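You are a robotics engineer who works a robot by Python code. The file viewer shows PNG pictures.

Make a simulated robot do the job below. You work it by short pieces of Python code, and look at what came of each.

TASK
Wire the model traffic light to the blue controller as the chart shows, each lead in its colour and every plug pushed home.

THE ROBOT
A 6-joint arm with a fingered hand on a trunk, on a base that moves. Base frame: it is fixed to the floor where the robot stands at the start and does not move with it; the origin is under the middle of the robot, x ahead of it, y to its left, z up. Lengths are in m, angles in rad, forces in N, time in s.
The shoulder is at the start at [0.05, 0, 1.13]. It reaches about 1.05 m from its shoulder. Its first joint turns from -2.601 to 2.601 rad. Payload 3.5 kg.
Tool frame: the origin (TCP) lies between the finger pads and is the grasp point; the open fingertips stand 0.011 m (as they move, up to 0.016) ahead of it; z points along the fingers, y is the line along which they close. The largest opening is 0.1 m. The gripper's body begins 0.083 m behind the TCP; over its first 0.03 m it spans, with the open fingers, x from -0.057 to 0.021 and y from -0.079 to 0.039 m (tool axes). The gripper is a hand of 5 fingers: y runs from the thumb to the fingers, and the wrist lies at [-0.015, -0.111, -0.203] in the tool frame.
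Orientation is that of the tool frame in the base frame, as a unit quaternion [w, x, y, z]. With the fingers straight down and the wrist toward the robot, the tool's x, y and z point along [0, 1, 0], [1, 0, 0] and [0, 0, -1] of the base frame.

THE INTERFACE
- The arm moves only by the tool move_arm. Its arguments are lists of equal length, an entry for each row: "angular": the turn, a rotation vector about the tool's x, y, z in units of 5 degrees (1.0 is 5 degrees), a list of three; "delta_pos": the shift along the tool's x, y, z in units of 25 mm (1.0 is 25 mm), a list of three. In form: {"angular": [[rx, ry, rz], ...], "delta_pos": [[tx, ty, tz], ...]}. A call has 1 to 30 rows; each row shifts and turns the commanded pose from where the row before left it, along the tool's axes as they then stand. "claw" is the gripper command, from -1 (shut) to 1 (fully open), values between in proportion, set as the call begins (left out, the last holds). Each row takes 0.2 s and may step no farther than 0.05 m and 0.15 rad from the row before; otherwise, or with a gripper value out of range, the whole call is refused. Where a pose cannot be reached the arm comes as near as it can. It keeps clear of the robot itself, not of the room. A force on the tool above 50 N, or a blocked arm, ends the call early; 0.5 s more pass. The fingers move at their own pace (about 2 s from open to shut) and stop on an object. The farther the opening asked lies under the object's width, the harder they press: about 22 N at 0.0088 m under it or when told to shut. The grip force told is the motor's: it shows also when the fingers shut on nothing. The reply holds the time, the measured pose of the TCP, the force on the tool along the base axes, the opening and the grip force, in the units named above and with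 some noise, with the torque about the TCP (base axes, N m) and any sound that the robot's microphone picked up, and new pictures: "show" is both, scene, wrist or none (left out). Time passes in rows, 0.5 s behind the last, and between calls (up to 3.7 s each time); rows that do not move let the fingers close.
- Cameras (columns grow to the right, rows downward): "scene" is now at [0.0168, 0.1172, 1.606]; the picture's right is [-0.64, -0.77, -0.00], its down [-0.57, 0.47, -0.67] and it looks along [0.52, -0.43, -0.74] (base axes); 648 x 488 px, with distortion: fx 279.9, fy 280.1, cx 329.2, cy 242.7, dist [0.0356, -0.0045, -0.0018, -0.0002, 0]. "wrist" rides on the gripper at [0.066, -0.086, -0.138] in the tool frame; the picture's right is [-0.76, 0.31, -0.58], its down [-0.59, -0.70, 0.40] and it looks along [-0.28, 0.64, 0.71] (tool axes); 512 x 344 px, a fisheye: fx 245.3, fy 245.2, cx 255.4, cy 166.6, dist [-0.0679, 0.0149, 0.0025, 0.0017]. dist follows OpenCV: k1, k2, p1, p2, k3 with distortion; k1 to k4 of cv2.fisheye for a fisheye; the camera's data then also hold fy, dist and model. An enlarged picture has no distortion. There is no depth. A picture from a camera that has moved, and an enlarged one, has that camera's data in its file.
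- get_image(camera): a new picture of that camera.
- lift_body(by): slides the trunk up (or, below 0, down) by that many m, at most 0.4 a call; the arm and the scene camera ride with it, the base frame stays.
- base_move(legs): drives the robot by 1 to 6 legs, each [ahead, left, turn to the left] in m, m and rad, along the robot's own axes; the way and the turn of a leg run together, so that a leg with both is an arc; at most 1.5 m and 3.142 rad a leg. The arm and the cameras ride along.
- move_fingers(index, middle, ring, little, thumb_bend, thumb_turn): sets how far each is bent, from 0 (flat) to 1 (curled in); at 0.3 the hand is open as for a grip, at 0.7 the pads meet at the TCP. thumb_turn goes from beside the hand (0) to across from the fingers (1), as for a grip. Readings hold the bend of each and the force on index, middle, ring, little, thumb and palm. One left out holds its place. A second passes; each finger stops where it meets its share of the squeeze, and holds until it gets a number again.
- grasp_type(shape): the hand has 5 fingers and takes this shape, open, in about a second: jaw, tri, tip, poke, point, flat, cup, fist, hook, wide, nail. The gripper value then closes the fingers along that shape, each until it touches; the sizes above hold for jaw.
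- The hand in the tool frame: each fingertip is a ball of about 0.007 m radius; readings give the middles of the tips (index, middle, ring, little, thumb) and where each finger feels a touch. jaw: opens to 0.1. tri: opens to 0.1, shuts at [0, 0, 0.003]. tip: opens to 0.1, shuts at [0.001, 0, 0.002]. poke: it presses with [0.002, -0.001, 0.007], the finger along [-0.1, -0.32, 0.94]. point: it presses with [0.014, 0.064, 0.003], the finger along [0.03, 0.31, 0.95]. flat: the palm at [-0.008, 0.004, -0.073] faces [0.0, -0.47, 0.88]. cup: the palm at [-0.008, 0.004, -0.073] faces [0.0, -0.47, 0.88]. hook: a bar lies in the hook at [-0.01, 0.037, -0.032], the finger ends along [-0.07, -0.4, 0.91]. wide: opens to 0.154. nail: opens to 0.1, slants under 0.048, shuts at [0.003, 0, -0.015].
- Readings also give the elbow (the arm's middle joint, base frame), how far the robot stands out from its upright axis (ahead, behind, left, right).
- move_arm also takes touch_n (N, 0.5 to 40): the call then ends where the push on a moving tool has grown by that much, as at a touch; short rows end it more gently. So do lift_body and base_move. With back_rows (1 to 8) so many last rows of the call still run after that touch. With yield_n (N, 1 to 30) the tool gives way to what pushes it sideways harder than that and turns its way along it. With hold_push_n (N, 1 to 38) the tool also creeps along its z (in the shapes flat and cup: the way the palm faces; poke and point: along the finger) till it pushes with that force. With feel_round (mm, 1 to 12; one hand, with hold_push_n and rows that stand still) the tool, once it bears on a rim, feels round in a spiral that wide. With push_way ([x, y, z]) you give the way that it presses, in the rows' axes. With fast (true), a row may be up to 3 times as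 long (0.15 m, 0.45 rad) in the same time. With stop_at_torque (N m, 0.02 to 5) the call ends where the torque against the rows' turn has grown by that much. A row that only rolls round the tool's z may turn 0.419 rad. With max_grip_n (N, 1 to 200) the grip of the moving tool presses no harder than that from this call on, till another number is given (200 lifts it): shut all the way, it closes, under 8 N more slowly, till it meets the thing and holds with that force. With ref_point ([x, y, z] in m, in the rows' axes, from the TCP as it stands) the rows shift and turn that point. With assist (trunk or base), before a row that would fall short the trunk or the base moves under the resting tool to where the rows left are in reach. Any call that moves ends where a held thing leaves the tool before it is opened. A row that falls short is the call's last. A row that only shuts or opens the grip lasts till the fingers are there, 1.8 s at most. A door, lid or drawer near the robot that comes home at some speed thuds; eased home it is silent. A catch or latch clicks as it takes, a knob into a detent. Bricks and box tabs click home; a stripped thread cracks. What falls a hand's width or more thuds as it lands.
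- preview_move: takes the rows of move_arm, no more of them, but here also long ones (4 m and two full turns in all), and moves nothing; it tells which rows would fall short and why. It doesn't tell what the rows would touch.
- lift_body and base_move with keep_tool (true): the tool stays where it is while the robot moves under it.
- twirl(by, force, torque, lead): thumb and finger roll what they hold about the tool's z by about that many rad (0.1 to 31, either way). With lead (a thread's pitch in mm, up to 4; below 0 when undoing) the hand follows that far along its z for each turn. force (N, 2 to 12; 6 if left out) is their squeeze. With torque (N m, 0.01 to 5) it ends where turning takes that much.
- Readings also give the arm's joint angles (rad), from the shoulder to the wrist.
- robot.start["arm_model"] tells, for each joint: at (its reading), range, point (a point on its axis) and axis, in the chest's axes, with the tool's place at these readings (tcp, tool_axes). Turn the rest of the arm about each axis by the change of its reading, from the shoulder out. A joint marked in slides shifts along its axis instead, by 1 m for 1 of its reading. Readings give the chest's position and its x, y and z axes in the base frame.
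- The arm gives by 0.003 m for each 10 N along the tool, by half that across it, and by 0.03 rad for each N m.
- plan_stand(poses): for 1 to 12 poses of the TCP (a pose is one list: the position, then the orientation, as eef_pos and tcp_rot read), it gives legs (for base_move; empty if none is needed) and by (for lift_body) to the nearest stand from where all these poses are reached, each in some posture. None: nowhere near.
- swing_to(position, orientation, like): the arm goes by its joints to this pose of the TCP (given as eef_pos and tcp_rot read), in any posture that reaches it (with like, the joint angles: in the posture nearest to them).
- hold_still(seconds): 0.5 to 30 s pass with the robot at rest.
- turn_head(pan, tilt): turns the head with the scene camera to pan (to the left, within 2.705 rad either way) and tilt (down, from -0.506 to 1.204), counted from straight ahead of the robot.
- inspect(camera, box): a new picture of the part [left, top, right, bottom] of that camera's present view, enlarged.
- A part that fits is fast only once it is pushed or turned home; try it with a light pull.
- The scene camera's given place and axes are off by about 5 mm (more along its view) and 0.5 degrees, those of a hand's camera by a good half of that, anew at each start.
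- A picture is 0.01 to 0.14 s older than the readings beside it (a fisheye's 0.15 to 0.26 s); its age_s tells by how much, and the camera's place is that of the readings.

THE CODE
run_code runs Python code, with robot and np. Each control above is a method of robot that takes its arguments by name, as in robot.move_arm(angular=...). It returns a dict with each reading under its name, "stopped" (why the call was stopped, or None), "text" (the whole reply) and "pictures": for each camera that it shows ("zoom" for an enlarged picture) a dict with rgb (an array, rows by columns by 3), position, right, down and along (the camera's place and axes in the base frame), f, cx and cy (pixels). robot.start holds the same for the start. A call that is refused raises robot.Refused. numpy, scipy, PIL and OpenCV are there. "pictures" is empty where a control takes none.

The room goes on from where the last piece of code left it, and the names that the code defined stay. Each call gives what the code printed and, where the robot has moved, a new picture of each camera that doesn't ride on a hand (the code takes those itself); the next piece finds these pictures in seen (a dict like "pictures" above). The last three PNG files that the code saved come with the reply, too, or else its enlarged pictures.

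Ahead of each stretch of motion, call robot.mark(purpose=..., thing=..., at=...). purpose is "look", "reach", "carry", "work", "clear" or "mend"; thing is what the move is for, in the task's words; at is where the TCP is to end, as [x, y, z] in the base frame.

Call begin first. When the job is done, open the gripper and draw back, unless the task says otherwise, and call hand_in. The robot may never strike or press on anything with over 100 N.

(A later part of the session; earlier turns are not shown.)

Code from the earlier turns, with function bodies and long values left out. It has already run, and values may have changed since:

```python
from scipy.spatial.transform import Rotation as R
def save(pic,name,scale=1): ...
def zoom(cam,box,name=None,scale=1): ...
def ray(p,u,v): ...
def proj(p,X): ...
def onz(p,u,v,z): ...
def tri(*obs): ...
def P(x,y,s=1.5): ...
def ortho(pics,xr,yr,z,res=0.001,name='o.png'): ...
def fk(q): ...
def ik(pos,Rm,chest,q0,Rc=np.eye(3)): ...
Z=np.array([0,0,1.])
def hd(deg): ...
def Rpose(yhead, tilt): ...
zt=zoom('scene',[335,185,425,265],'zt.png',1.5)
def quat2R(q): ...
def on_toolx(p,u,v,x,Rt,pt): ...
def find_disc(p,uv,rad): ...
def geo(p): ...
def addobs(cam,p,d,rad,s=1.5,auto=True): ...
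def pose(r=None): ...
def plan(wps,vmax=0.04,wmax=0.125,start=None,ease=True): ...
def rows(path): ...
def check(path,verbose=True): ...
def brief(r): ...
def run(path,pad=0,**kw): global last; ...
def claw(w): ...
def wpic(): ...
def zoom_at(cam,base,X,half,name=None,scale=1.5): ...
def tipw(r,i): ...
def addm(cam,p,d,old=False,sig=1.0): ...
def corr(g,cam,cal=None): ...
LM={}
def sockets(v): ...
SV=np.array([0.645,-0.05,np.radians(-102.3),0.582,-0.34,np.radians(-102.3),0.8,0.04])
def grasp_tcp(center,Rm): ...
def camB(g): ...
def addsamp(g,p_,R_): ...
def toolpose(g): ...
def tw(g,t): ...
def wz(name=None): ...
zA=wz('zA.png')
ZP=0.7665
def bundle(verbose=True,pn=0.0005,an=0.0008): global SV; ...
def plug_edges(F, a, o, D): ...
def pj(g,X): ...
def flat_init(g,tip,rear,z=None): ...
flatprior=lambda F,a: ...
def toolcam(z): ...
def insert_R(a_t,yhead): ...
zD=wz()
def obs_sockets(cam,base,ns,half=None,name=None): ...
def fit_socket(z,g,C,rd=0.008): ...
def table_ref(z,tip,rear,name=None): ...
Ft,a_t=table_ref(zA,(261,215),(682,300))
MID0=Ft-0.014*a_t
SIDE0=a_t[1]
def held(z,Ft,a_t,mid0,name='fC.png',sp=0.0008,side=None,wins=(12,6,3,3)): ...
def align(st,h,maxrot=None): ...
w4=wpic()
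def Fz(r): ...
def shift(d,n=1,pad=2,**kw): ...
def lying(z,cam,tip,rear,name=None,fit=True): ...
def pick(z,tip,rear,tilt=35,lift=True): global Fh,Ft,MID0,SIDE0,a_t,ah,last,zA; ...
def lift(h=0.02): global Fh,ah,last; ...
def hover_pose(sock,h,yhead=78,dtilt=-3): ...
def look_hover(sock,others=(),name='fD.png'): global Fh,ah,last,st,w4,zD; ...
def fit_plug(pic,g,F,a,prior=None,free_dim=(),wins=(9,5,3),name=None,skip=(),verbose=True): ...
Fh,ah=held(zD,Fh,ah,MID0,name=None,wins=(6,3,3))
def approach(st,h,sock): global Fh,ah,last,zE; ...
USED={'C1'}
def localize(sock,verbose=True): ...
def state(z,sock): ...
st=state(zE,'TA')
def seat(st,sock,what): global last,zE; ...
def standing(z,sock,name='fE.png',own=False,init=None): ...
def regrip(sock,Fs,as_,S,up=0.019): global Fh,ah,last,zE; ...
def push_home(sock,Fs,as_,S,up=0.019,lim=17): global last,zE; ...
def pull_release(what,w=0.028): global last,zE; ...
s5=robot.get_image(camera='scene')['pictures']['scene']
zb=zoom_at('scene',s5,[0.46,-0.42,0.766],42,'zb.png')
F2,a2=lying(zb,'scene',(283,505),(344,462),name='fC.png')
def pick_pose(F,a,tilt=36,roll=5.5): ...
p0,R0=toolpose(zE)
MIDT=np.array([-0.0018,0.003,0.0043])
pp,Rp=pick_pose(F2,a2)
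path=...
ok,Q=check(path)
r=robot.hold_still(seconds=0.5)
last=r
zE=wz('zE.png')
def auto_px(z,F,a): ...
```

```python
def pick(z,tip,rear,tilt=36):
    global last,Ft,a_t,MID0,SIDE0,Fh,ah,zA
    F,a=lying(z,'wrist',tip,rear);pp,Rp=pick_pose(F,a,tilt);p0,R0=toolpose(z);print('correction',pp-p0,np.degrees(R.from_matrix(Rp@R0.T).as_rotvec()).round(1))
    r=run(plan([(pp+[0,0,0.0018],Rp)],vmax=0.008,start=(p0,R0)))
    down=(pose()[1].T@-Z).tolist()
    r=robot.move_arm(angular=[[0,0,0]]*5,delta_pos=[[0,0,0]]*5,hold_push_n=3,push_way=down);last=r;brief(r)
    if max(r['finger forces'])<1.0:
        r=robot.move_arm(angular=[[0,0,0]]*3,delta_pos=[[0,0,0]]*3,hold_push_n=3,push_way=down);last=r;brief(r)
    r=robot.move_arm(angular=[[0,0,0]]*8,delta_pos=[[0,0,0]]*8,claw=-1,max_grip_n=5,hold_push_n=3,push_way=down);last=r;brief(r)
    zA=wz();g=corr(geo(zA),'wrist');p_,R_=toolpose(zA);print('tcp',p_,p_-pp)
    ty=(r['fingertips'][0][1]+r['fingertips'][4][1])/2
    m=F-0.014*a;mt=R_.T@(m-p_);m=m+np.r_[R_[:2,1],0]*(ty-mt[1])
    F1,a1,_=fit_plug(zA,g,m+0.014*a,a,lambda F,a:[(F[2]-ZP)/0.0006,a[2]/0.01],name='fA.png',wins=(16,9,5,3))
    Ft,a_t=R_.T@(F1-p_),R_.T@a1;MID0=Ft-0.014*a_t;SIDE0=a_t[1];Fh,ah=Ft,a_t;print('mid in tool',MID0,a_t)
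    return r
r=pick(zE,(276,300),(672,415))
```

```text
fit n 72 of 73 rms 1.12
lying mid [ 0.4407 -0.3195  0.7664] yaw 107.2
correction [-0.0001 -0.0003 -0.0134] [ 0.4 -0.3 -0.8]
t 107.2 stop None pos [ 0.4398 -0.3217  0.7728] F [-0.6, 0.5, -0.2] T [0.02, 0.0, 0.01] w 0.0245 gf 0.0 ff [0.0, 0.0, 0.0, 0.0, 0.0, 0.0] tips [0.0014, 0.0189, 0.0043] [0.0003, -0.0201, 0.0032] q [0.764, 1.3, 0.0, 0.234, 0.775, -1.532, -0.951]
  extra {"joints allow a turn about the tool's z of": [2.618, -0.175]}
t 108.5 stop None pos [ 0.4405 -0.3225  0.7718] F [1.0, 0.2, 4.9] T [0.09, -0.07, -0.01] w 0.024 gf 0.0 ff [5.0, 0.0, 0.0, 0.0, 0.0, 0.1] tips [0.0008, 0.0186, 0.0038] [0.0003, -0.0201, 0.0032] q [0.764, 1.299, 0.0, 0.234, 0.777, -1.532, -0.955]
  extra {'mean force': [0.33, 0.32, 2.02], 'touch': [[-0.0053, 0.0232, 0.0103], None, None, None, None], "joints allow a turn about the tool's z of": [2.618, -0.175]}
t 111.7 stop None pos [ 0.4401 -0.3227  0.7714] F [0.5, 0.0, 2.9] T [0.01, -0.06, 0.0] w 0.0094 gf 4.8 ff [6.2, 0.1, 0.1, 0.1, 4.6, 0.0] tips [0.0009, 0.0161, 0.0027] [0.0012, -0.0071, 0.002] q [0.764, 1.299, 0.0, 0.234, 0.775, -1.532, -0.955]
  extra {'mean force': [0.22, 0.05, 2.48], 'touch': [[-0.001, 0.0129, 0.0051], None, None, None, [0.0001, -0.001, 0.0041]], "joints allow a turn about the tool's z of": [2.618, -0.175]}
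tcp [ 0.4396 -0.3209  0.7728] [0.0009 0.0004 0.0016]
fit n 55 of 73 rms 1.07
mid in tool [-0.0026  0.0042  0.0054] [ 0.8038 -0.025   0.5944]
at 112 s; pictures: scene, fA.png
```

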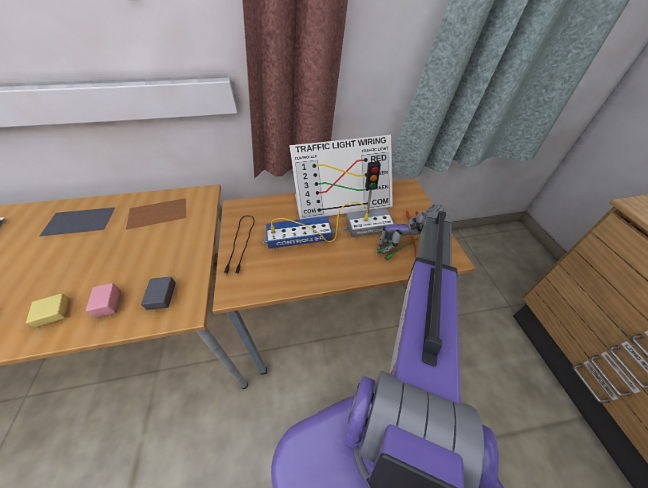

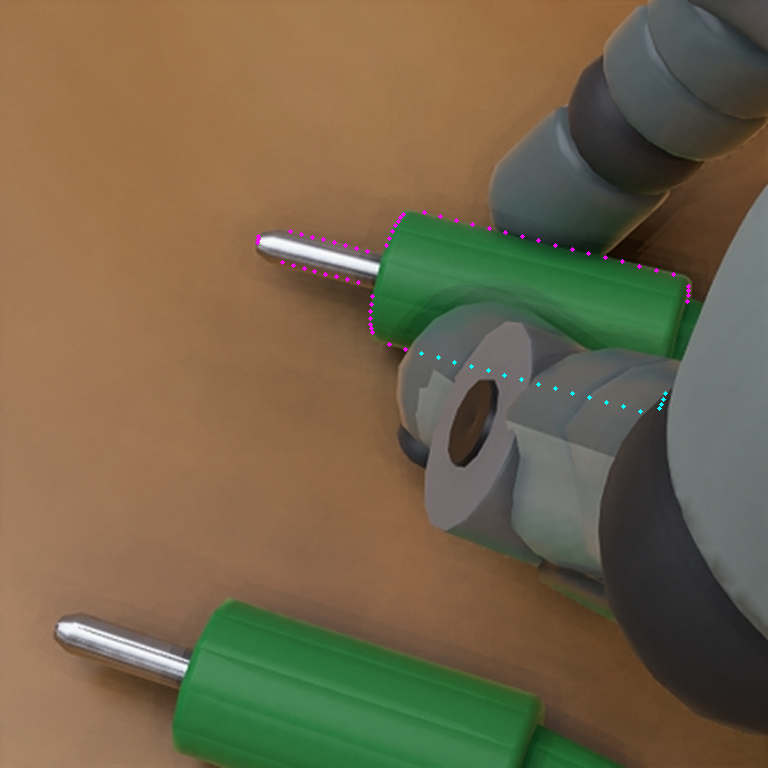

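```python
robot.mark(purpose='carry',thing='green lead, first plug to traffic light GREEN',at=[0.570,-0.364,0.84])
p0,R0=pose()
r=run([(p0,R0)]+[(p0+[0,0,h],R0) for h in (0.003,0.008,0.015,0.025)],max_grip_n=8)
zC=wz();Fh,ah=held(zC,Fh,ah,MID0,name='fC.png')
assert min(r['finger forces'][0],r['finger forces'][4])>1.5
hv=hover_pose('TG',0.018,yhead=72)
path=plan([([0.465,-0.345,0.845],Rpose(27,15)),([0.505,-0.365,0.875],Rpose(52,-32)),([0.545,-0.365,0.872],Rpose(68,-52)),hv],vmax=0.025,wmax=0.11)
ok,Q=check(path);assert ok
r=run(path)
def look_hover(sock,name='fD.png'):
    global last,Fh,ah,w4,zD,st
    r=robot.hold_still(seconds=0.5);last=r;brief(r)
    w4=wpic();save(w4,'w4.png',2);addsamp(w4,*pose())
    zD=wz();Fh,ah=held(zD,Fh,ah,MID0,name=name,wins=(16,9,5,3));st=state(zD,sock)
look_hover('TG')
s4=robot.get_image(camera='scene')['pictures']['scene']
zb=zoom_at('scene',s4,[0.5,-0.42,0.8],50,'zb.png')
```

```text
t 113.3 stop None pos [ 0.4402 -0.3218  0.7958] F [0.0, -0.1, -0.2] T [0.04, 0.01, -0.01] w 0.0085 gf 3.9 ff [3.3, 0.0, 0.0, 0.0, 3.3, 0.1] tips [0.0011, 0.0155, 0.0032] [0.0002, -0.0067, 0.0038] q [0.763, 1.33, 0.0, 0.229, 0.773, -1.553, -0.929]
  extra {'touch': [[0.0003, 0.0113, 0.0054], None, None, None, [0.0001, -0.0008, 0.0036]], "joints allow a turn about the tool's z of": [2.618, -0.175]}
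fit n 55 of 73 rms 0.91
held F [0.0087 0.0033 0.014 ] tilt 35.4 side -1.8 tip [0.0201 0.0029 0.0221] mid [-0.0027  0.0037  0.0059]
rows 20 min [ 0.7   1.33  0.    0.14  0.69 -1.55 -2.81] max [ 0.76  1.47  0.    0.23  1.22 -1.05 -0.93] maxstep [0.01 0.03 0.   0.01 0.09 0.05 0.14]
t 115.7 stop stopped in row 11: the held thing left the tool; the commanded pose is now the measured one pos [ 0.4815 -0.3591  0.8659] F [0.4, 1.0, 0.8] T [-0.02, 0.0, 0.0] w 0.0033 gf 0.0 ff [0.1, 0.0, 0.0, 0.0, 0.0, 0.0] tips [0.0021, 0.0078, 0.0022] [0.0012, -0.0062, 0.0024] q [0.716, 1.47, 0.0, 0.171, 0.691, -1.274, -1.569]
  extra {"joints allow a turn about the tool's z of": [4.189, -1.745], 'stopped in row 11': 'the held thing left the tool; the commanded pose is now the measured one'}
t 116.2 stop None pos [ 0.4814 -0.359   0.8659] F [0.0, 0.0, -0.1] T [0.02, 0.0, 0.03] w 0.0007 gf 0.0 ff [0.1, 0.0, 0.0, 0.0, 0.0, 0.0] tips [0.0021, 0.0078, 0.0022] [0.0012, -0.0062, 0.0024] q [0.716, 1.47, 0.0, 0.171, 0.691, -1.274, -1.569]
  extra {'mean force': [0.52, 0.24, 0.06]}
fit n 24 of 73 rms 1.54
held F [0.0106 0.0016 0.0106] tilt 24.7 side -2.7 tip [0.0233 0.001  0.0165] mid [-0.0021  0.0023  0.0048]
TG skip [247.03 244.04   8.09  27.     0.03]
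TC skip None
localize ['TR'] shift mm [-0.38 -0.05 -0.5 ] res [ 0.1 -0.1]
tip-socket mm [-105.17   20.87   40.39] axis lean deg [-31.2  37.3] tcp [ 0.4809 -0.3579  0.8643]
at 116 s; pictures: scene, w4.png, fD.png, zb.png
```

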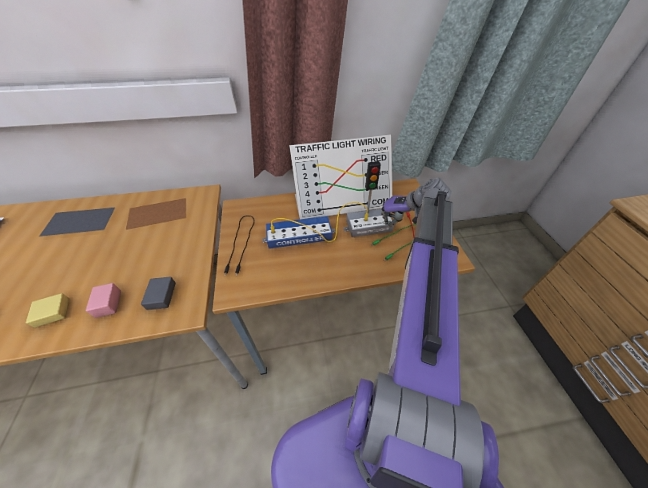

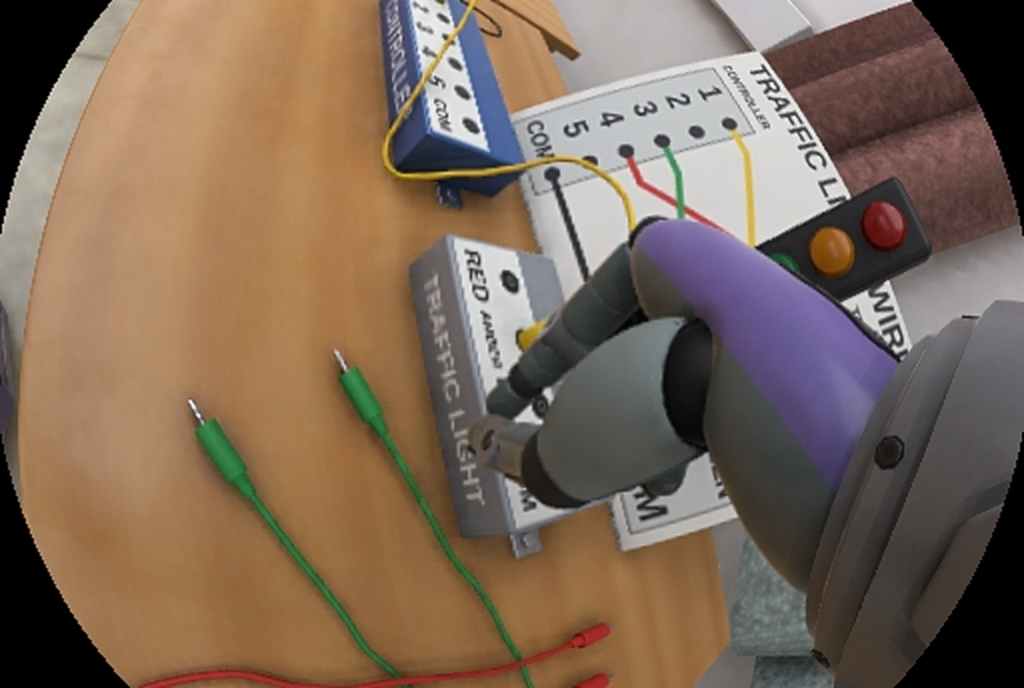

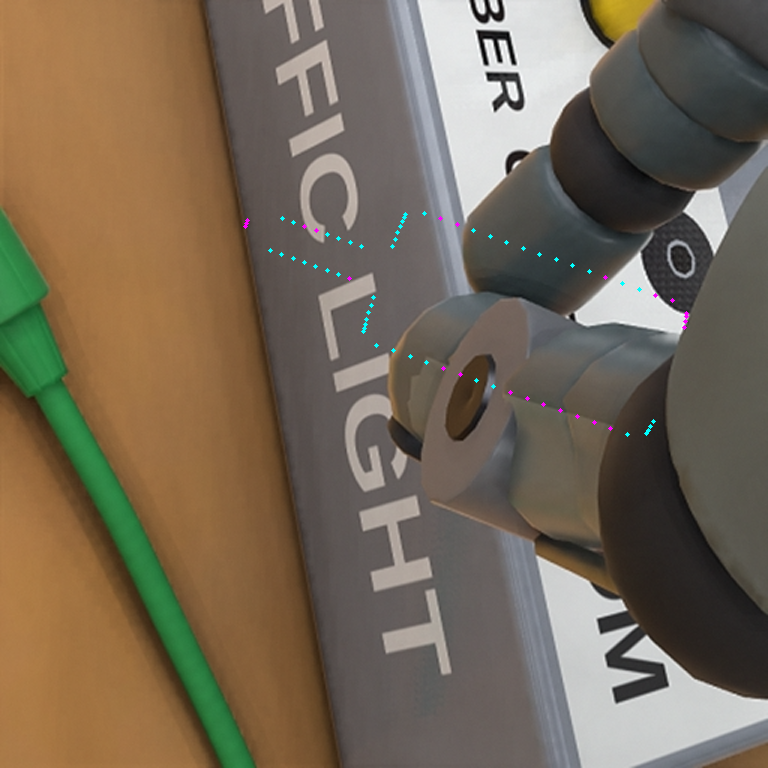

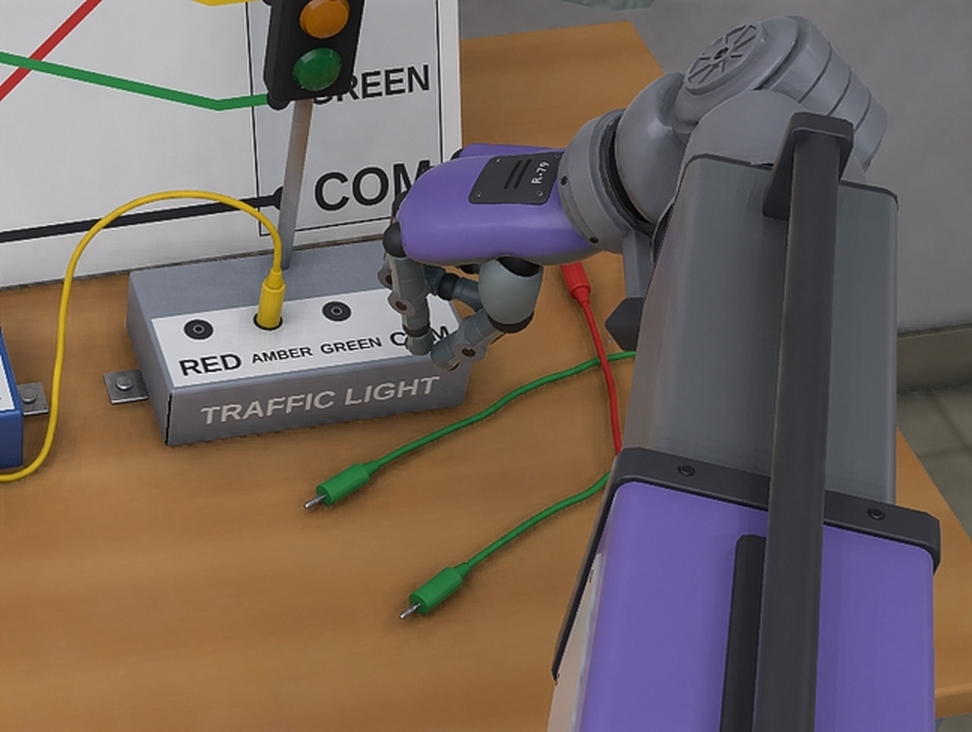

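```python
s5=robot.get_image(camera='scene')['pictures']['scene']
zb=zoom_at('scene',s5,[0.46,-0.33,0.766],24)
gb=corr(geo(zb),'scene')
za=zoom_at('wrist',wpic(),[0.49,-0.31,0.766],45,'za.png')
save(zb,'zb.png',1.5)
g4=corr(geo(zt),'scene');FL=onz(g4,*P(232,410),0.8045);FR=onz(g4,*P(612,357),0.8045);print(FL,FR)
```

```text
[ 0.5535 -0.2471  0.8045] [ 0.5181 -0.416   0.8045]
at 116 s; pictures: za.png, zb.png
```

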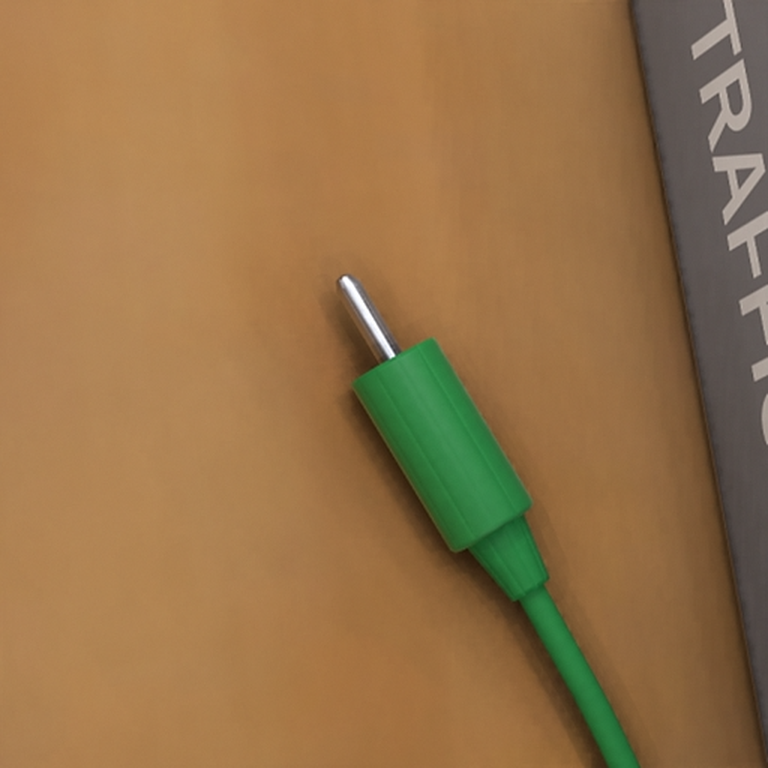

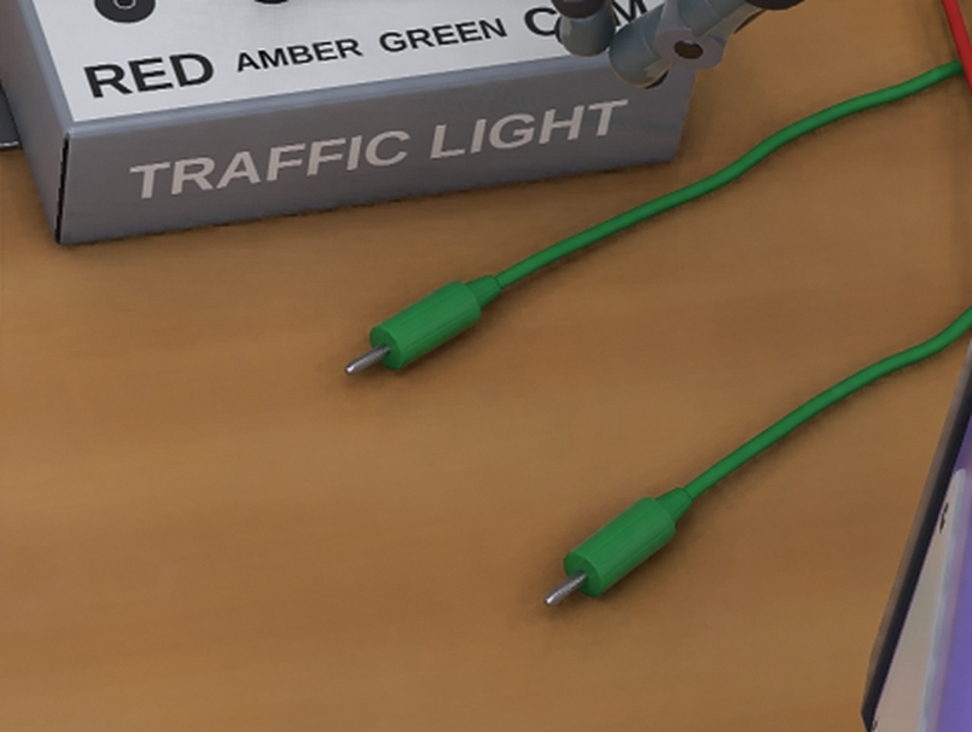

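```python
F2,a2=lying(za,'wrist',(342,274),(488,530),name='fC.png')
lying(zb,'scene',(347,372),(470,300));lying(zb,'scene',(547,603),(660,517))
HAND=[((0.001,0.02,0.004),.007),((0.003,0.022,-0.009),.007),((0.006,0.025,-0.03),.010),((0.012,0.029,-0.076),.011),
 ((-0.0095,0.034,-0.029),.010),((-0.027,0.034,-0.031),.010),((-0.043,0.03,-0.04),.010),((-0.009,0.029,-0.078),.011),((-0.028,0.029,-0.078),.011),((-0.047,0.027,-0.08),.011),
 ((-0.009,0.005,-0.031),.008),((-0.025,0.0,-0.035),.008),((-0.037,0.0,-0.043),.008),
 ((0,-0.02,0.003),.008),((0,-0.031,-0.014),.012),((0,-0.045,-0.045),.012),((0,-0.04,-0.08),.022),((-0.02,0.0,-0.11),.035),((-0.015,-0.05,-0.125),.04),((-0.015,-0.111,-0.203),.055),((0.069,-0.093,-0.146),.02)]
ROWD=hd(np.degrees(SV[2]));ROWN=hd(np.degrees(SV[2])+90)
def boxdist(X,c,hw,hdp,top):
    q=np.array([(X-c)@ROWD,(X-c)@ROWN,X[2]-top]);d=np.array([abs(q[0])-hw,abs(q[1])-hdp,q[2]])
    return np.linalg.norm(np.maximum(d,0))+min(d.max(),0)
TB=(FL+FR)/2+ROWN*0.049;CB=(LM['C3']+LM['C4'])/2+ROWN*0.005
def segd(X,A,B):
    t=np.clip((X-A)@(B-A)/((B-A)@(B-A)),0,1);return np.linalg.norm(X-A-t*(B-A))
POLE=np.array([0.6225,-0.351,0.805])
def clear(p,Rm,tips=False):
    out={}
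    for i,(c_,r_) in enumerate(HAND):
        X=p+Rm@np.array(c_)
        ds={'Tbox':boxdist(X,TB,0.087,0.049,0.805),'Cbox':boxdist(X,CB,0.127,0.049,0.805),'pole':segd(X,POLE,POLE+[0,0,0.15])-0.005,'head':segd(X,POLE+[0,0,0.15],POLE+[0,0,0.24])-0.028}
        if i not in(0,1,13): ds['table']=X[2]-0.76
        for n in USED: ds[n]=segd(X,LM[n],LM[n]+[0,0,0.034])-0.0065
        for k,v in ds.items():
            if k not in out or v-r_<out[k][0]: out[k]=(round(float(v-r_),4),i)
    return {k:v for k,v in out.items() if v[0]<0.02}
def clearpath(path):
    w={}
    for j,(p,Rm) in enumerate(path):
        for k,v in clear(p,Rm).items():
            if k not in w or v[0]<w[k][0]: w[k]=(*v,j)
    print('clear',w);return w
MIDT=np.array([0.0005,0.004,0.004])
for t in (0,20,42):
    pp,Rp=pick_pose(F2,a2,t,4);print(t,pp,clear(pp,Rp))
```

```text
fit n 72 of 73 rms 0.82
lying mid [ 0.4868 -0.322   0.7664] yaw 102.7
fit n 72 of 73 rms 0.54
lying mid [ 0.4873 -0.3222  0.7665] yaw 103.5
fit n 72 of 73 rms 0.63
lying mid [ 0.4031 -0.3307  0.7665] yaw 108.0
0 [ 0.4833 -0.3233  0.7707] {'Tbox': (-0.0036, 6), 'table': (0.0148, 14)}
20 [ 0.4836 -0.3246  0.7703] {'Tbox': (-0.0087, 6), 'table': (0.0136, 14)}
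42 [ 0.4838 -0.3258  0.7694] {'Tbox': (-0.0206, 9), 'table': (-0.0018, 6)}
at 116 s; pictures: fC.png
```

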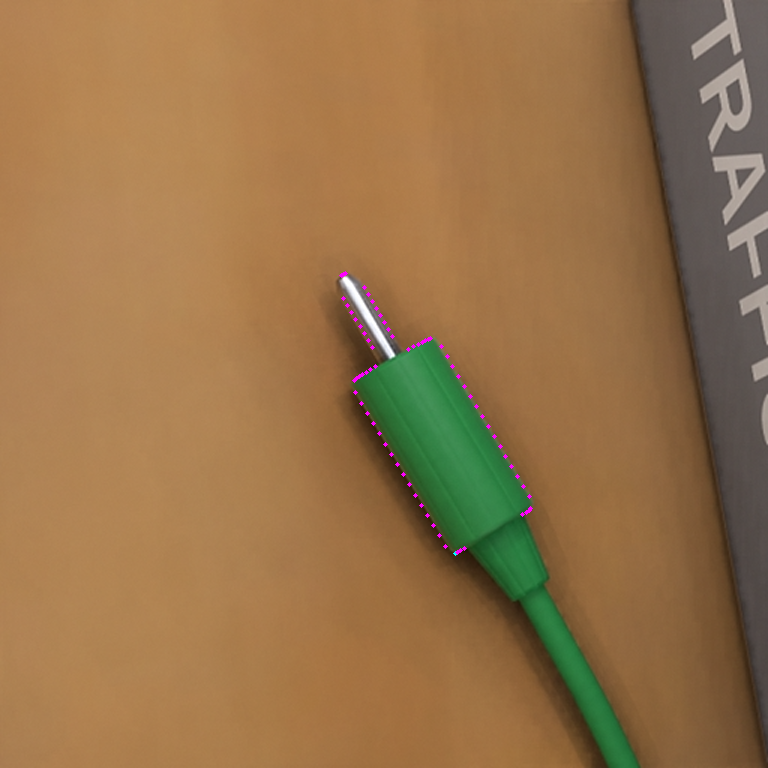

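```python
F2,a2=lying(zb,'scene',(547,603),(660,517))
MIDT=np.array([0.0025,0.0045,0.0052])
pp,Rp=pick_pose(F2,a2,0,4.5);print(pp)
robot.mark(purpose='mend',thing='green lead, free plug',at=pp.tolist())
path=plan([(pp+[0.012,-0.005,0.05],Rp),(pp+[0,0,0.015],Rp)],vmax=0.025,start=toolpose(wpic()))
ok,Q=check(path);clearpath(path);assert ok
r=run(path,claw=claw(0.025))
r=robot.hold_still(seconds=0.5);last=r;brief(r)
zE=wz('zE.png');addsamp(zE,*pose());print(toolpose(zE)[0]-pp);print(auto_px(zE,F2,a2))
```

```text
fit n 72 of 73 rms 0.63
lying mid [ 0.4031 -0.3307  0.7665] yaw 108.0
[ 0.4    -0.3343  0.772 ]
rows 7 min [ 0.72  1.34  0.    0.1   0.54 -1.27 -1.57] max [ 0.73  1.47  0.    0.17  0.69 -1.1  -1.21] maxstep [0.01 0.03 0.   0.02 0.05 0.04 0.11]
clear {}
t 118.0 stop None pos [ 0.4009 -0.3335  0.7902] F [-0.5, 0.8, 0.3] T [0.01, 0.0, 0.0] w 0.0219 gf 0.0 ff [0.0, 0.0, 0.1, 0.0, 0.0, 0.1] tips [0.0006, 0.0182, 0.0039] [0.0004, -0.0197, 0.0031] q [0.73, 1.347, 0.0, 0.103, 0.55, -1.108, -1.237]
  extra {"joints allow a turn about the tool's z of": [3.491, -1.745]}
t 118.6 stop None pos [ 0.4009 -0.3335  0.7903] F [-0.4, -0.6, 0.0] T [0.01, -0.01, 0.04] w 0.0219 gf 0.1 ff [0.0, 0.0, 0.0, 0.0, 0.0, 0.0] tips [0.0006, 0.0182, 0.0039] [0.0004, -0.0197, 0.0031] q [0.73, 1.347, 0.0, 0.103, 0.55, -1.108, -1.236]
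  extra {'mean force': [0.12, -0.17, 0.28]}
[-0.0002  0.0001  0.0147]
((np.float64(192.23989955016344), np.float64(152.08699688091122)), (np.float64(527.3935824229287), np.float64(384.04873623262864)))
at 119 s; pictures: scene, zE.png
```

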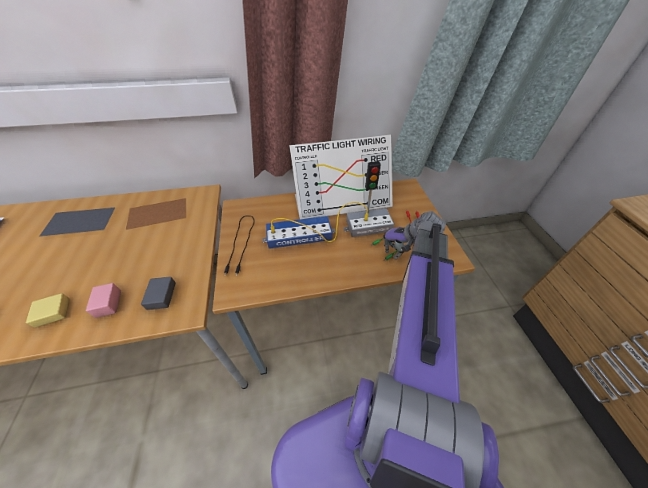

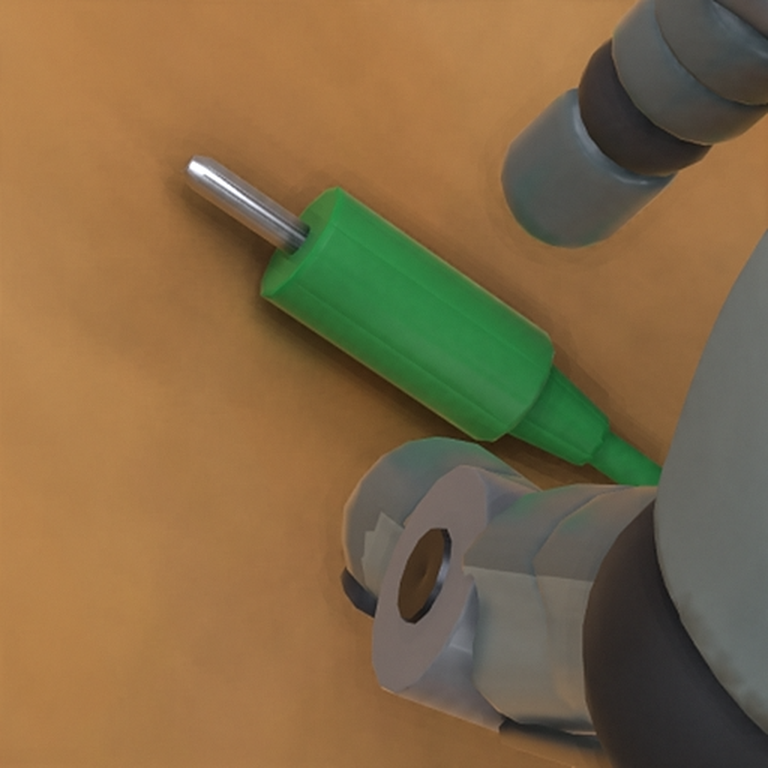

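```python
MIDT=np.array([0.0025,0.003,0.0052])
def pick0(z,tip,rear,roll=4.5,dyaw=0):
    global last,Ft,a_t,MID0,SIDE0,Fh,ah,zA
    F,a=lying(z,'wrist',tip,rear);m=F-0.014*a;ad=R.from_rotvec([0,0,np.radians(dyaw)]).apply(a)
    pp,Rp=pick_pose(m+0.014*ad,ad,0,roll);p0,R0=toolpose(z);print('correction',pp-p0,np.degrees(R.from_matrix(Rp@R0.T).as_rotvec()).round(1))
    r=run(plan([(pp+[0,0,0.0018],Rp)],vmax=0.008,start=(p0,R0)))
    r=robot.move_arm(angular=[[0,0,0]]*5,delta_pos=[[0,0,0]]*5,hold_push_n=3);last=r;brief(r)
    if max(r['finger forces'])<1.0:
        r=robot.move_arm(angular=[[0,0,0]]*3,delta_pos=[[0,0,0]]*3,hold_push_n=3);last=r;brief(r)
    r=robot.move_arm(angular=[[0,0,0]]*8,delta_pos=[[0,0,0]]*8,claw=-1,max_grip_n=5,hold_push_n=3);last=r;brief(r)
    zA=wz();g=corr(geo(zA),'wrist');p_,R_=toolpose(zA);print('tcp',p_,p_-pp)
    ty=(r['fingertips'][0][1]+r['fingertips'][4][1])/2
    mt=R_.T@(m-p_);m=m+np.r_[R_[:2,1],0]*(ty-mt[1])
    F1,a1,_=fit_plug(zA,g,m+0.014*a,a,lambda F,a:[(F[2]-ZP)/0.0006,a[2]/0.01],name='fA.png',wins=(16,9,5,3))
    Ft,a_t=R_.T@(F1-p_),R_.T@a1;MID0=Ft-0.014*a_t;SIDE0=a_t[1];Fh,ah=Ft,a_t;print('mid in tool',MID0,a_t)
    return r
r=pick0(zE,(190,163),(520,390))
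```

```text
fit n 73 of 73 rms 0.9
lying mid [ 0.4019 -0.3305  0.7664] yaw 107.8
correction [ 0.0004  0.0006 -0.015 ] [-0.2 -0.1 -0.4]
t 119.3 stop None pos [ 0.4007 -0.3326  0.7761] F [0.6, -0.4, -0.1] T [-0.02, -0.02, 0.01] w 0.0219 gf 0.0 ff [0.0, 0.0, 0.0, 0.0, 0.0, 0.0] tips [0.0006, 0.0182, 0.0039] [0.0004, -0.0197, 0.0031] q [0.726, 1.325, 0.0, 0.105, 0.553, -1.084, -1.239]
  extra {"joints allow a turn about the tool's z of": [3.491, -1.92]}
t 120.7 stop None pos [ 0.4008 -0.3337  0.7732] F [-0.6, 0.2, 2.7] T [0.05, -0.07, 0.01] w 0.022 gf 0.0 ff [3.9, 0.1, 0.1, 0.0, 0.1, 0.0] tips [0.0006, 0.0182, 0.0039] [0.0004, -0.0197, 0.0031] q [0.728, 1.318, 0.0, 0.106, 0.557, -1.079, -1.244]
  extra {'mean force': [0.26, 0.07, 1.36], 'touch': [[0.0028, 0.0241, 0.0104], None, None, None, None], "joints allow a turn about the tool's z of": [3.491, -1.92]}
t 123.9 stop None pos [ 0.4005 -0.3341  0.7728] F [0.4, 1.4, 2.3] T [0.03, -0.02, 0.03] w 0.0091 gf 5.2 ff [5.8, 0.0, 0.0, 0.1, 4.3, 0.1] tips [0.0014, 0.0149, 0.0027] [-0.0002, -0.0079, 0.0031] q [0.728, 1.318, 0.0, 0.106, 0.557, -1.079, -1.244]
  extra {'mean force': [0.12, -0.03, 2.7], 'touch': [[0.0015, 0.012, 0.0047], None, None, None, [-0.0008, -0.0032, 0.004]], "joints allow a turn about the tool's z of": [3.491, -1.92]}
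tcp [ 0.3999 -0.3332  0.7716] [-0.0003  0.0004 -0.0002]
fit n 54 of 73 rms 0.93
mid in tool [0.0019 0.0026 0.0051] [ 0.9999 -0.0078  0.0081]
at 124 s; pictures: scene, fA.png
```

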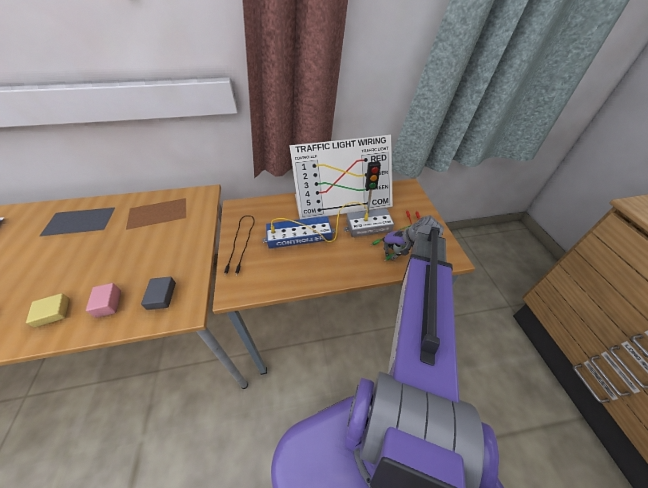

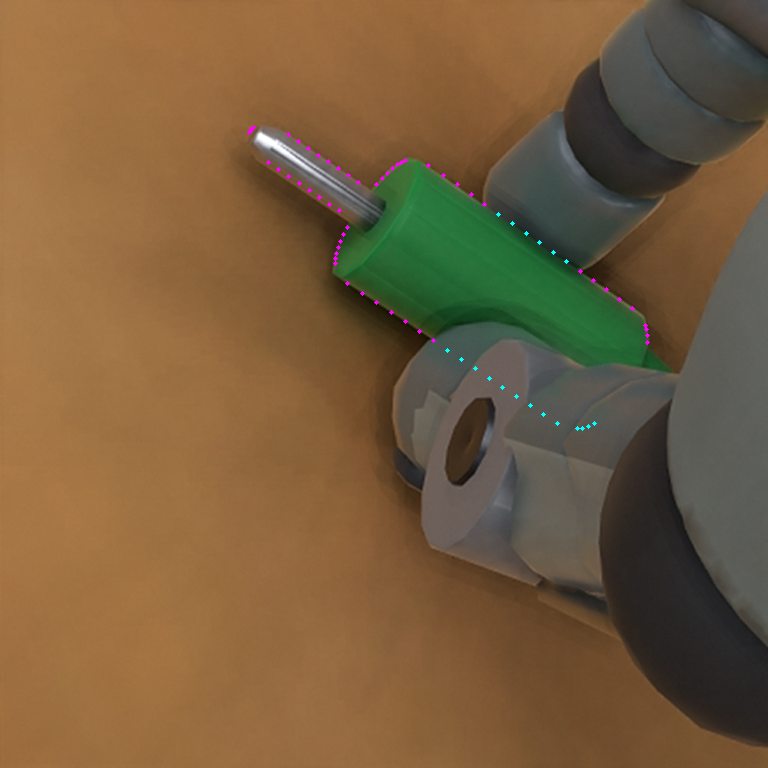

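```python
def swivel(t1=42,n=7,slide=(0,0,0),droll=-2.0,dyaw=0):
    global last,Fh,ah,MID0,SIDE0,zC
    p0,R0=toolpose(wpic());tp=last['fingertips'];pc=np.array([0.0007,(tp[0][1]+tp[4][1])/2,0.003]);c0=p0+R0@pc
    aw=R0@ah;aw[2]=0;aw/=np.linalg.norm(aw);yax=np.cross(aw,Z)
    path=[(p0,R0)]
    for k in np.linspace(0,1,n+1)[1:]:
        t=np.radians(t1*k);Rm=R.from_rotvec([0,0,np.radians(dyaw*k)]).as_matrix()@R.from_rotvec(yax*t).as_matrix()@R.from_rotvec(aw*np.radians(droll*k)).as_matrix()@R0
        dh=0.0058*np.sin(t)+0.008*(np.cos(t)-1)+0.0008*min(1,3*k)
        path.append((c0+[0,0,dh]+np.array(slide)*min(1,1.5*k)-Rm@pc,Rm))
    ok,Q=check(path);clearpath(path);assert ok
    r=run(path,pad=1)
    rel=np.radians(t1-10);a0=np.array([np.cos(rel),0,np.sin(rel)]);s=(MID0-pc)@ah;off=(MID0-pc)-s*ah;off=R.from_rotvec([0,-rel,0]).apply(off)
    MID0=pc+s*a0+off;zC=wz();Fh,ah=held(zC,MID0+0.014*a0,a0,MID0,name='fC.png',sp=0.0012,wins=(22,14,8,4,3))
    return r
robot.mark(purpose='work',thing='swivel the green plug in the pinch',at=[0.400,-0.333,0.774])
r=swivel()
```

```text
rows 7 min [ 0.73  1.27  0.    0.11  0.56 -1.65 -1.25] max [ 0.84  1.32  0.    0.24  0.84 -1.08 -1.01] maxstep [0.02 0.02 0.   0.02 0.04 0.1  0.04]
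clear {'table': (0.0023, 6, 7)}
t 125.8 stop None pos [ 0.4    -0.3347  0.7719] F [0.4, -0.5, 0.8] T [0.02, 0.0, 0.02] w 0.0056 gf 2.5 ff [2.3, 0.0, 0.0, 0.0, 2.2, 0.0] tips [0.0014, 0.0138, 0.0028] [0.0008, -0.0084, 0.0027] q [0.836, 1.271, 0.0, 0.237, 0.836, -1.648, -1.007]
  extra {'touch': [[-0.0005, 0.0089, 0.004], None, None, None, [0.0005, -0.002, 0.0038]], "joints allow a turn about the tool's z of": [2.618, 0.0]}
fit n 52 of 73 rms 1.26
held F [0.0112 0.0036 0.0166] tilt 37.0 side 2.3 tip [0.0223 0.0042 0.0251] mid [-0.      0.0031  0.0082]
at 126 s; pictures: scene, fC.png
```

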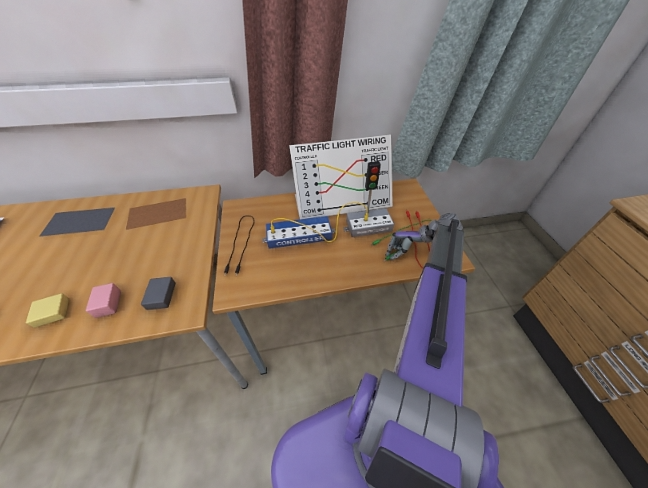

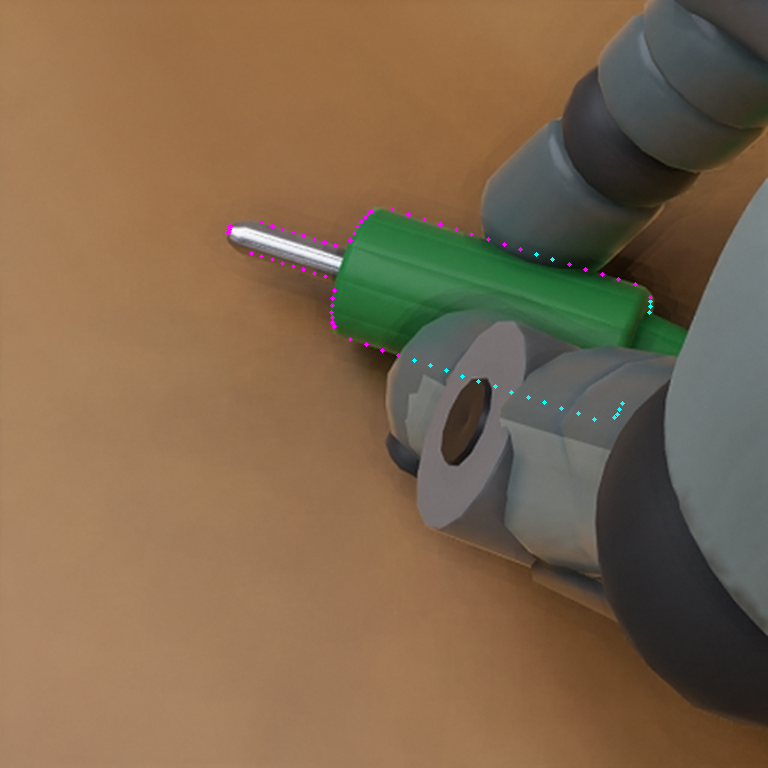

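```python
robot.mark(purpose='mend',thing='green lead, free plug: nail pinch',at=[0.400,-0.333,0.795])
p0,R0=toolpose(wpic())
Rn=R.from_rotvec(np.radians(2)*hd(108)).as_matrix()@Rpose(18,25)
r=robot.move_arm(angular=[[0,0,0]],delta_pos=[[0,0,0]],claw=claw(0.024));last=r
r=run(plan([(p0+[0,0,0.012],R0),(p0+[0,0.002,0.022],Rn)],vmax=0.012,start=(p0,R0)))
r=robot.grasp_type(shape='nail');last=r;print(r['fingertips'])
r=robot.move_arm(angular=[[0,0,0]],delta_pos=[[0,0,0]],claw=claw(0.025));last=r
r=robot.hold_still(seconds=0.5);last=r;print(r['text'])
w4=wpic();save(w4,'w4.png',2)
zE=zoom('wrist',[195,135,325,285],'zE.png',1.7)
s5=robot.get_image(camera='scene')['pictures']['scene']
zb=zoom_at('scene',s5,[0.40,-0.35,0.80],24,'zb.png')
```

```text
t 129.1 stop None pos [ 0.4013 -0.332   0.7936] F [-0.2, -0.7, 0.1] T [0.0, 0.02, -0.01] w 0.0217 gf 0.0 ff [0.1, 0.1, 0.1, 0.2, 0.1, 0.1] tips [-0.0001, 0.0184, 0.0042] [0.0001, -0.0184, 0.003] q [0.808, 1.332, 0.0, 0.175, 0.74, -1.443, -1.107]
  extra {"joints allow a turn about the tool's z of": [2.793, -0.175]}
[[0.0011, 0.0545, -0.0008], [-0.0093, -0.0116, -0.0323], [-0.023, -0.016, -0.0412], [-0.0329, -0.0158, -0.0473], [0.0003, -0.057, 0.0034]]
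t: 132.8
eef_pos: [0.4011, -0.3329, 0.7947]
tcp_rot: [-0.184, 0.577, 0.787, 0.116]
wrist_force: [0.0, 0.5, 0.7]
mean force: [0.27, -0.42, 0.16]
ft_torque: [0.02, 0.01, 0.01]
gripper_width: 0.0252
gripper_force: 0.0
shape: nail
bend: [0.71, 0.91, 0.93, 0.96, 0.48, 1.0]
finger forces: [0.0, 0.0, 0.0, 0.1, 0.1, 0.0]
fingertips: [[0.0036, 0.0202, -0.0141], [-0.0098, -0.0111, -0.0315], [-0.0237, -0.0169, -0.0407], [-0.0338, -0.0162, -0.0484], [0.0018, -0.0201, -0.0142]]
joint angles: [0.808, 1.333, 0.0, 0.175, 0.74, -1.445, -1.107]
elbow: [0.26, -0.3887, 1.0007]
trunk travel left (down, up): [-0.625, 0.085]
robot x, y, heading: [-0.1578, 0.0013, 0.003]
stands out: [0.624, 0.331, 0.31, 0.522]
chest position: [-0.1589, -0.001, 1.13]
chest axes: [[1.0, 0.0001, -0.0005], [-0.0001, 1.0, 0.0004], [0.0005, -0.0004, 1.0]]
head pan, tilt: [-0.4, 0.85]
at 133 s; pictures: scene, w4.png, zE.png, zb.png
```

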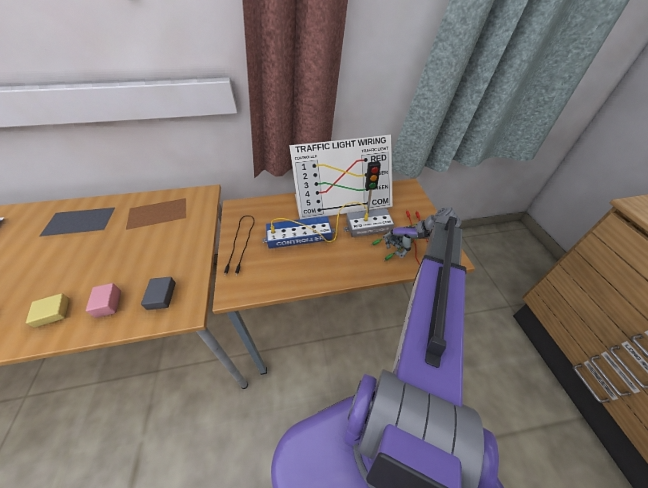

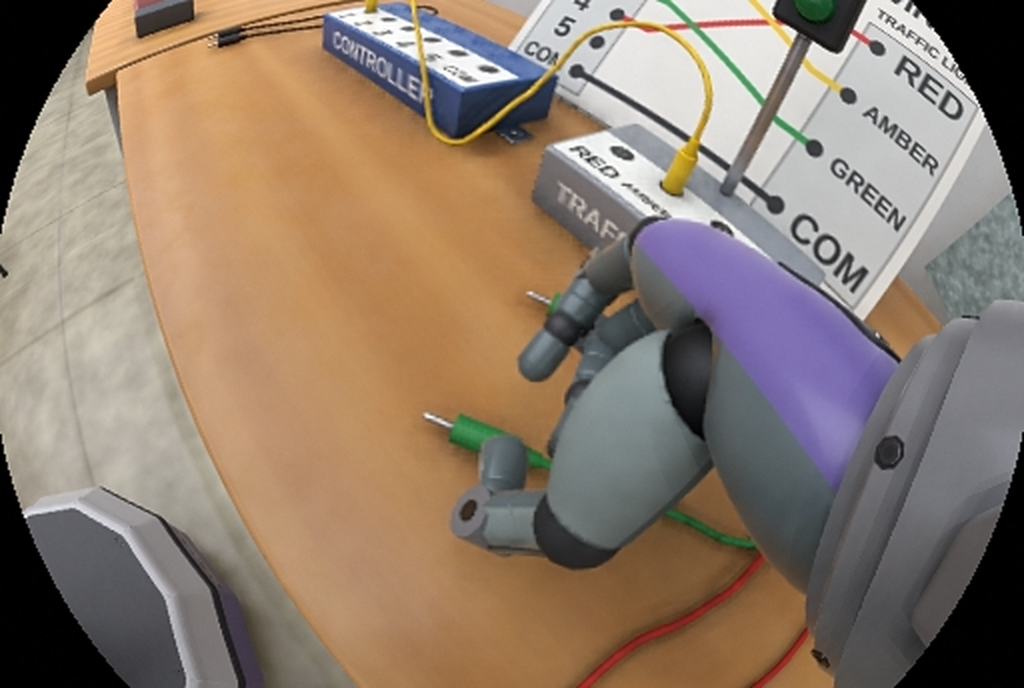

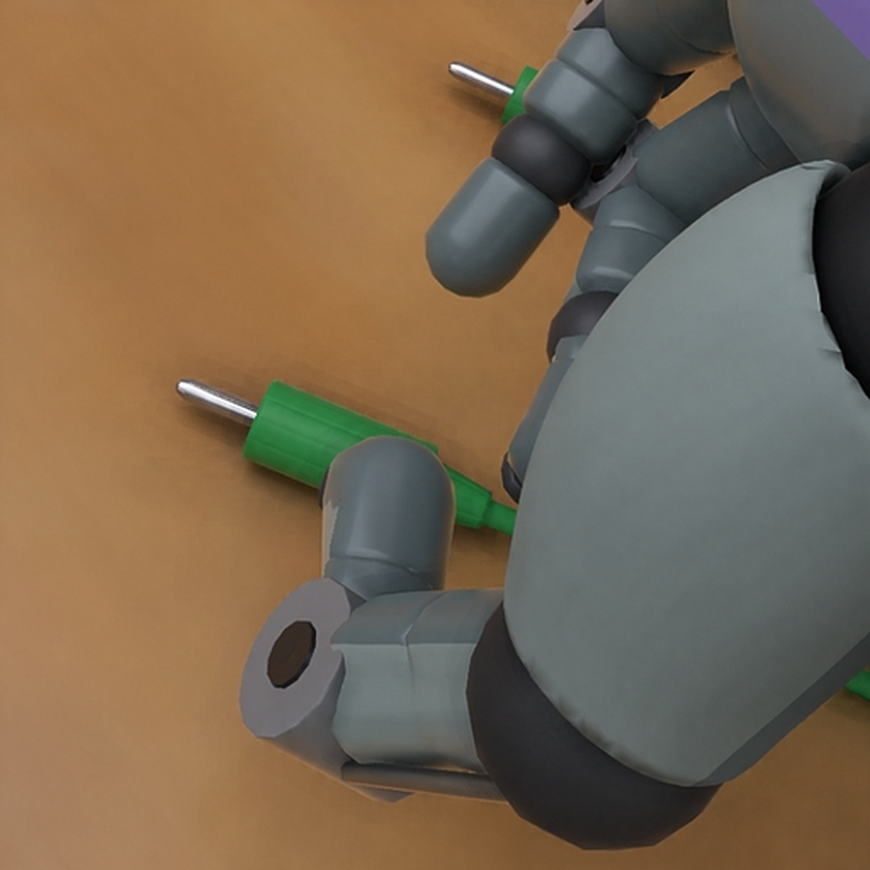

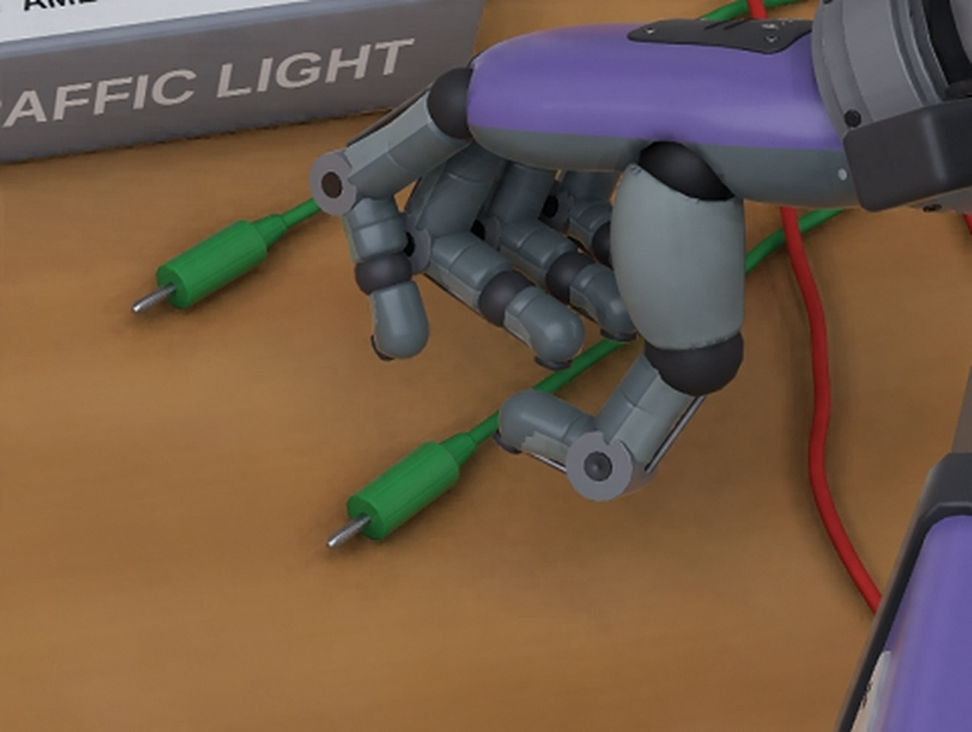

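```python
F2,a2=lying(zb,'scene',(330,545),(445,462))
WBOX=[212,165,302,255]
MIDT=np.array([0.0045,0.0015,-0.0107])
def wide(): return zoom('wrist',[195,160,305,270],None)
zE=wide();F2,a2=lying(zE,'wrist',*auto_px(zE,F2,a2))
pp,Rp=pick_pose(F2,a2,27,1.0);p0,R0=toolpose(zE);print(pp,pp-p0)
r=run(plan([(pp+[0,0,0.012],Rp),(pp+[0,0,0.003],Rp)],vmax=0.012,start=(p0,R0)))
down=(pose()[1].T@-Z).tolist()
r=robot.move_arm(angular=[[0,0,0]]*7,delta_pos=[[0,0,0]]*7,hold_push_n=3,push_way=down);last=r;brief(r)
zE=wz('zE.png');print(toolpose(zE)[0]-pp)
s5=robot.get_image(camera='scene')['pictures']['scene']
zb=zoom_at('scene',s5,[0.40,-0.35,0.78],24,'zb.png')
```

```text
fit n 72 of 73 rms 0.63
lying mid [ 0.4023 -0.3291  0.7665] yaw 107.3
fit n 51 of 73 rms 0.76
lying mid [ 0.4032 -0.3292  0.7665] yaw 105.8
[ 0.4013 -0.3288  0.7549] [-0.0004  0.0043 -0.0387]
t 134.2 stop None pos [ 0.3988 -0.3287  0.759 ] F [0.0, -0.2, 0.4] T [0.0, 0.02, 0.02] w 0.0253 gf 0.1 ff [0.0, 0.0, 0.0, 0.0, 0.0, 0.0] tips [0.0036, 0.0202, -0.0141] [0.0018, -0.0201, -0.0142] q [0.815, 1.271, 0.0, 0.182, 0.777, -1.403, -1.115]
  extra {"joints allow a turn about the tool's z of": [2.967, -0.175]}
t 135.8 stop None pos [ 0.401  -0.3279  0.7542] F [0.2, 0.7, 4.0] T [0.0, -0.08, 0.04] w 0.0255 gf 0.1 ff [4.1, 0.0, 0.0, 0.1, 0.0, 0.1] tips [0.0031, 0.0199, -0.0149] [0.0018, -0.0201, -0.0142] q [0.813, 1.265, 0.0, 0.183, 0.78, -1.4, -1.121]
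  extra {'mean force': [0.3, 0.08, 0.94], 'touch': [[-0.0019, 0.0178, -0.006], None, None, None, None], "joints allow a turn about the tool's z of": [2.967, -0.175]}
[-0.0008 -0.0001  0.0002]
at 136 s; pictures: scene, zE.png, zb.png
```

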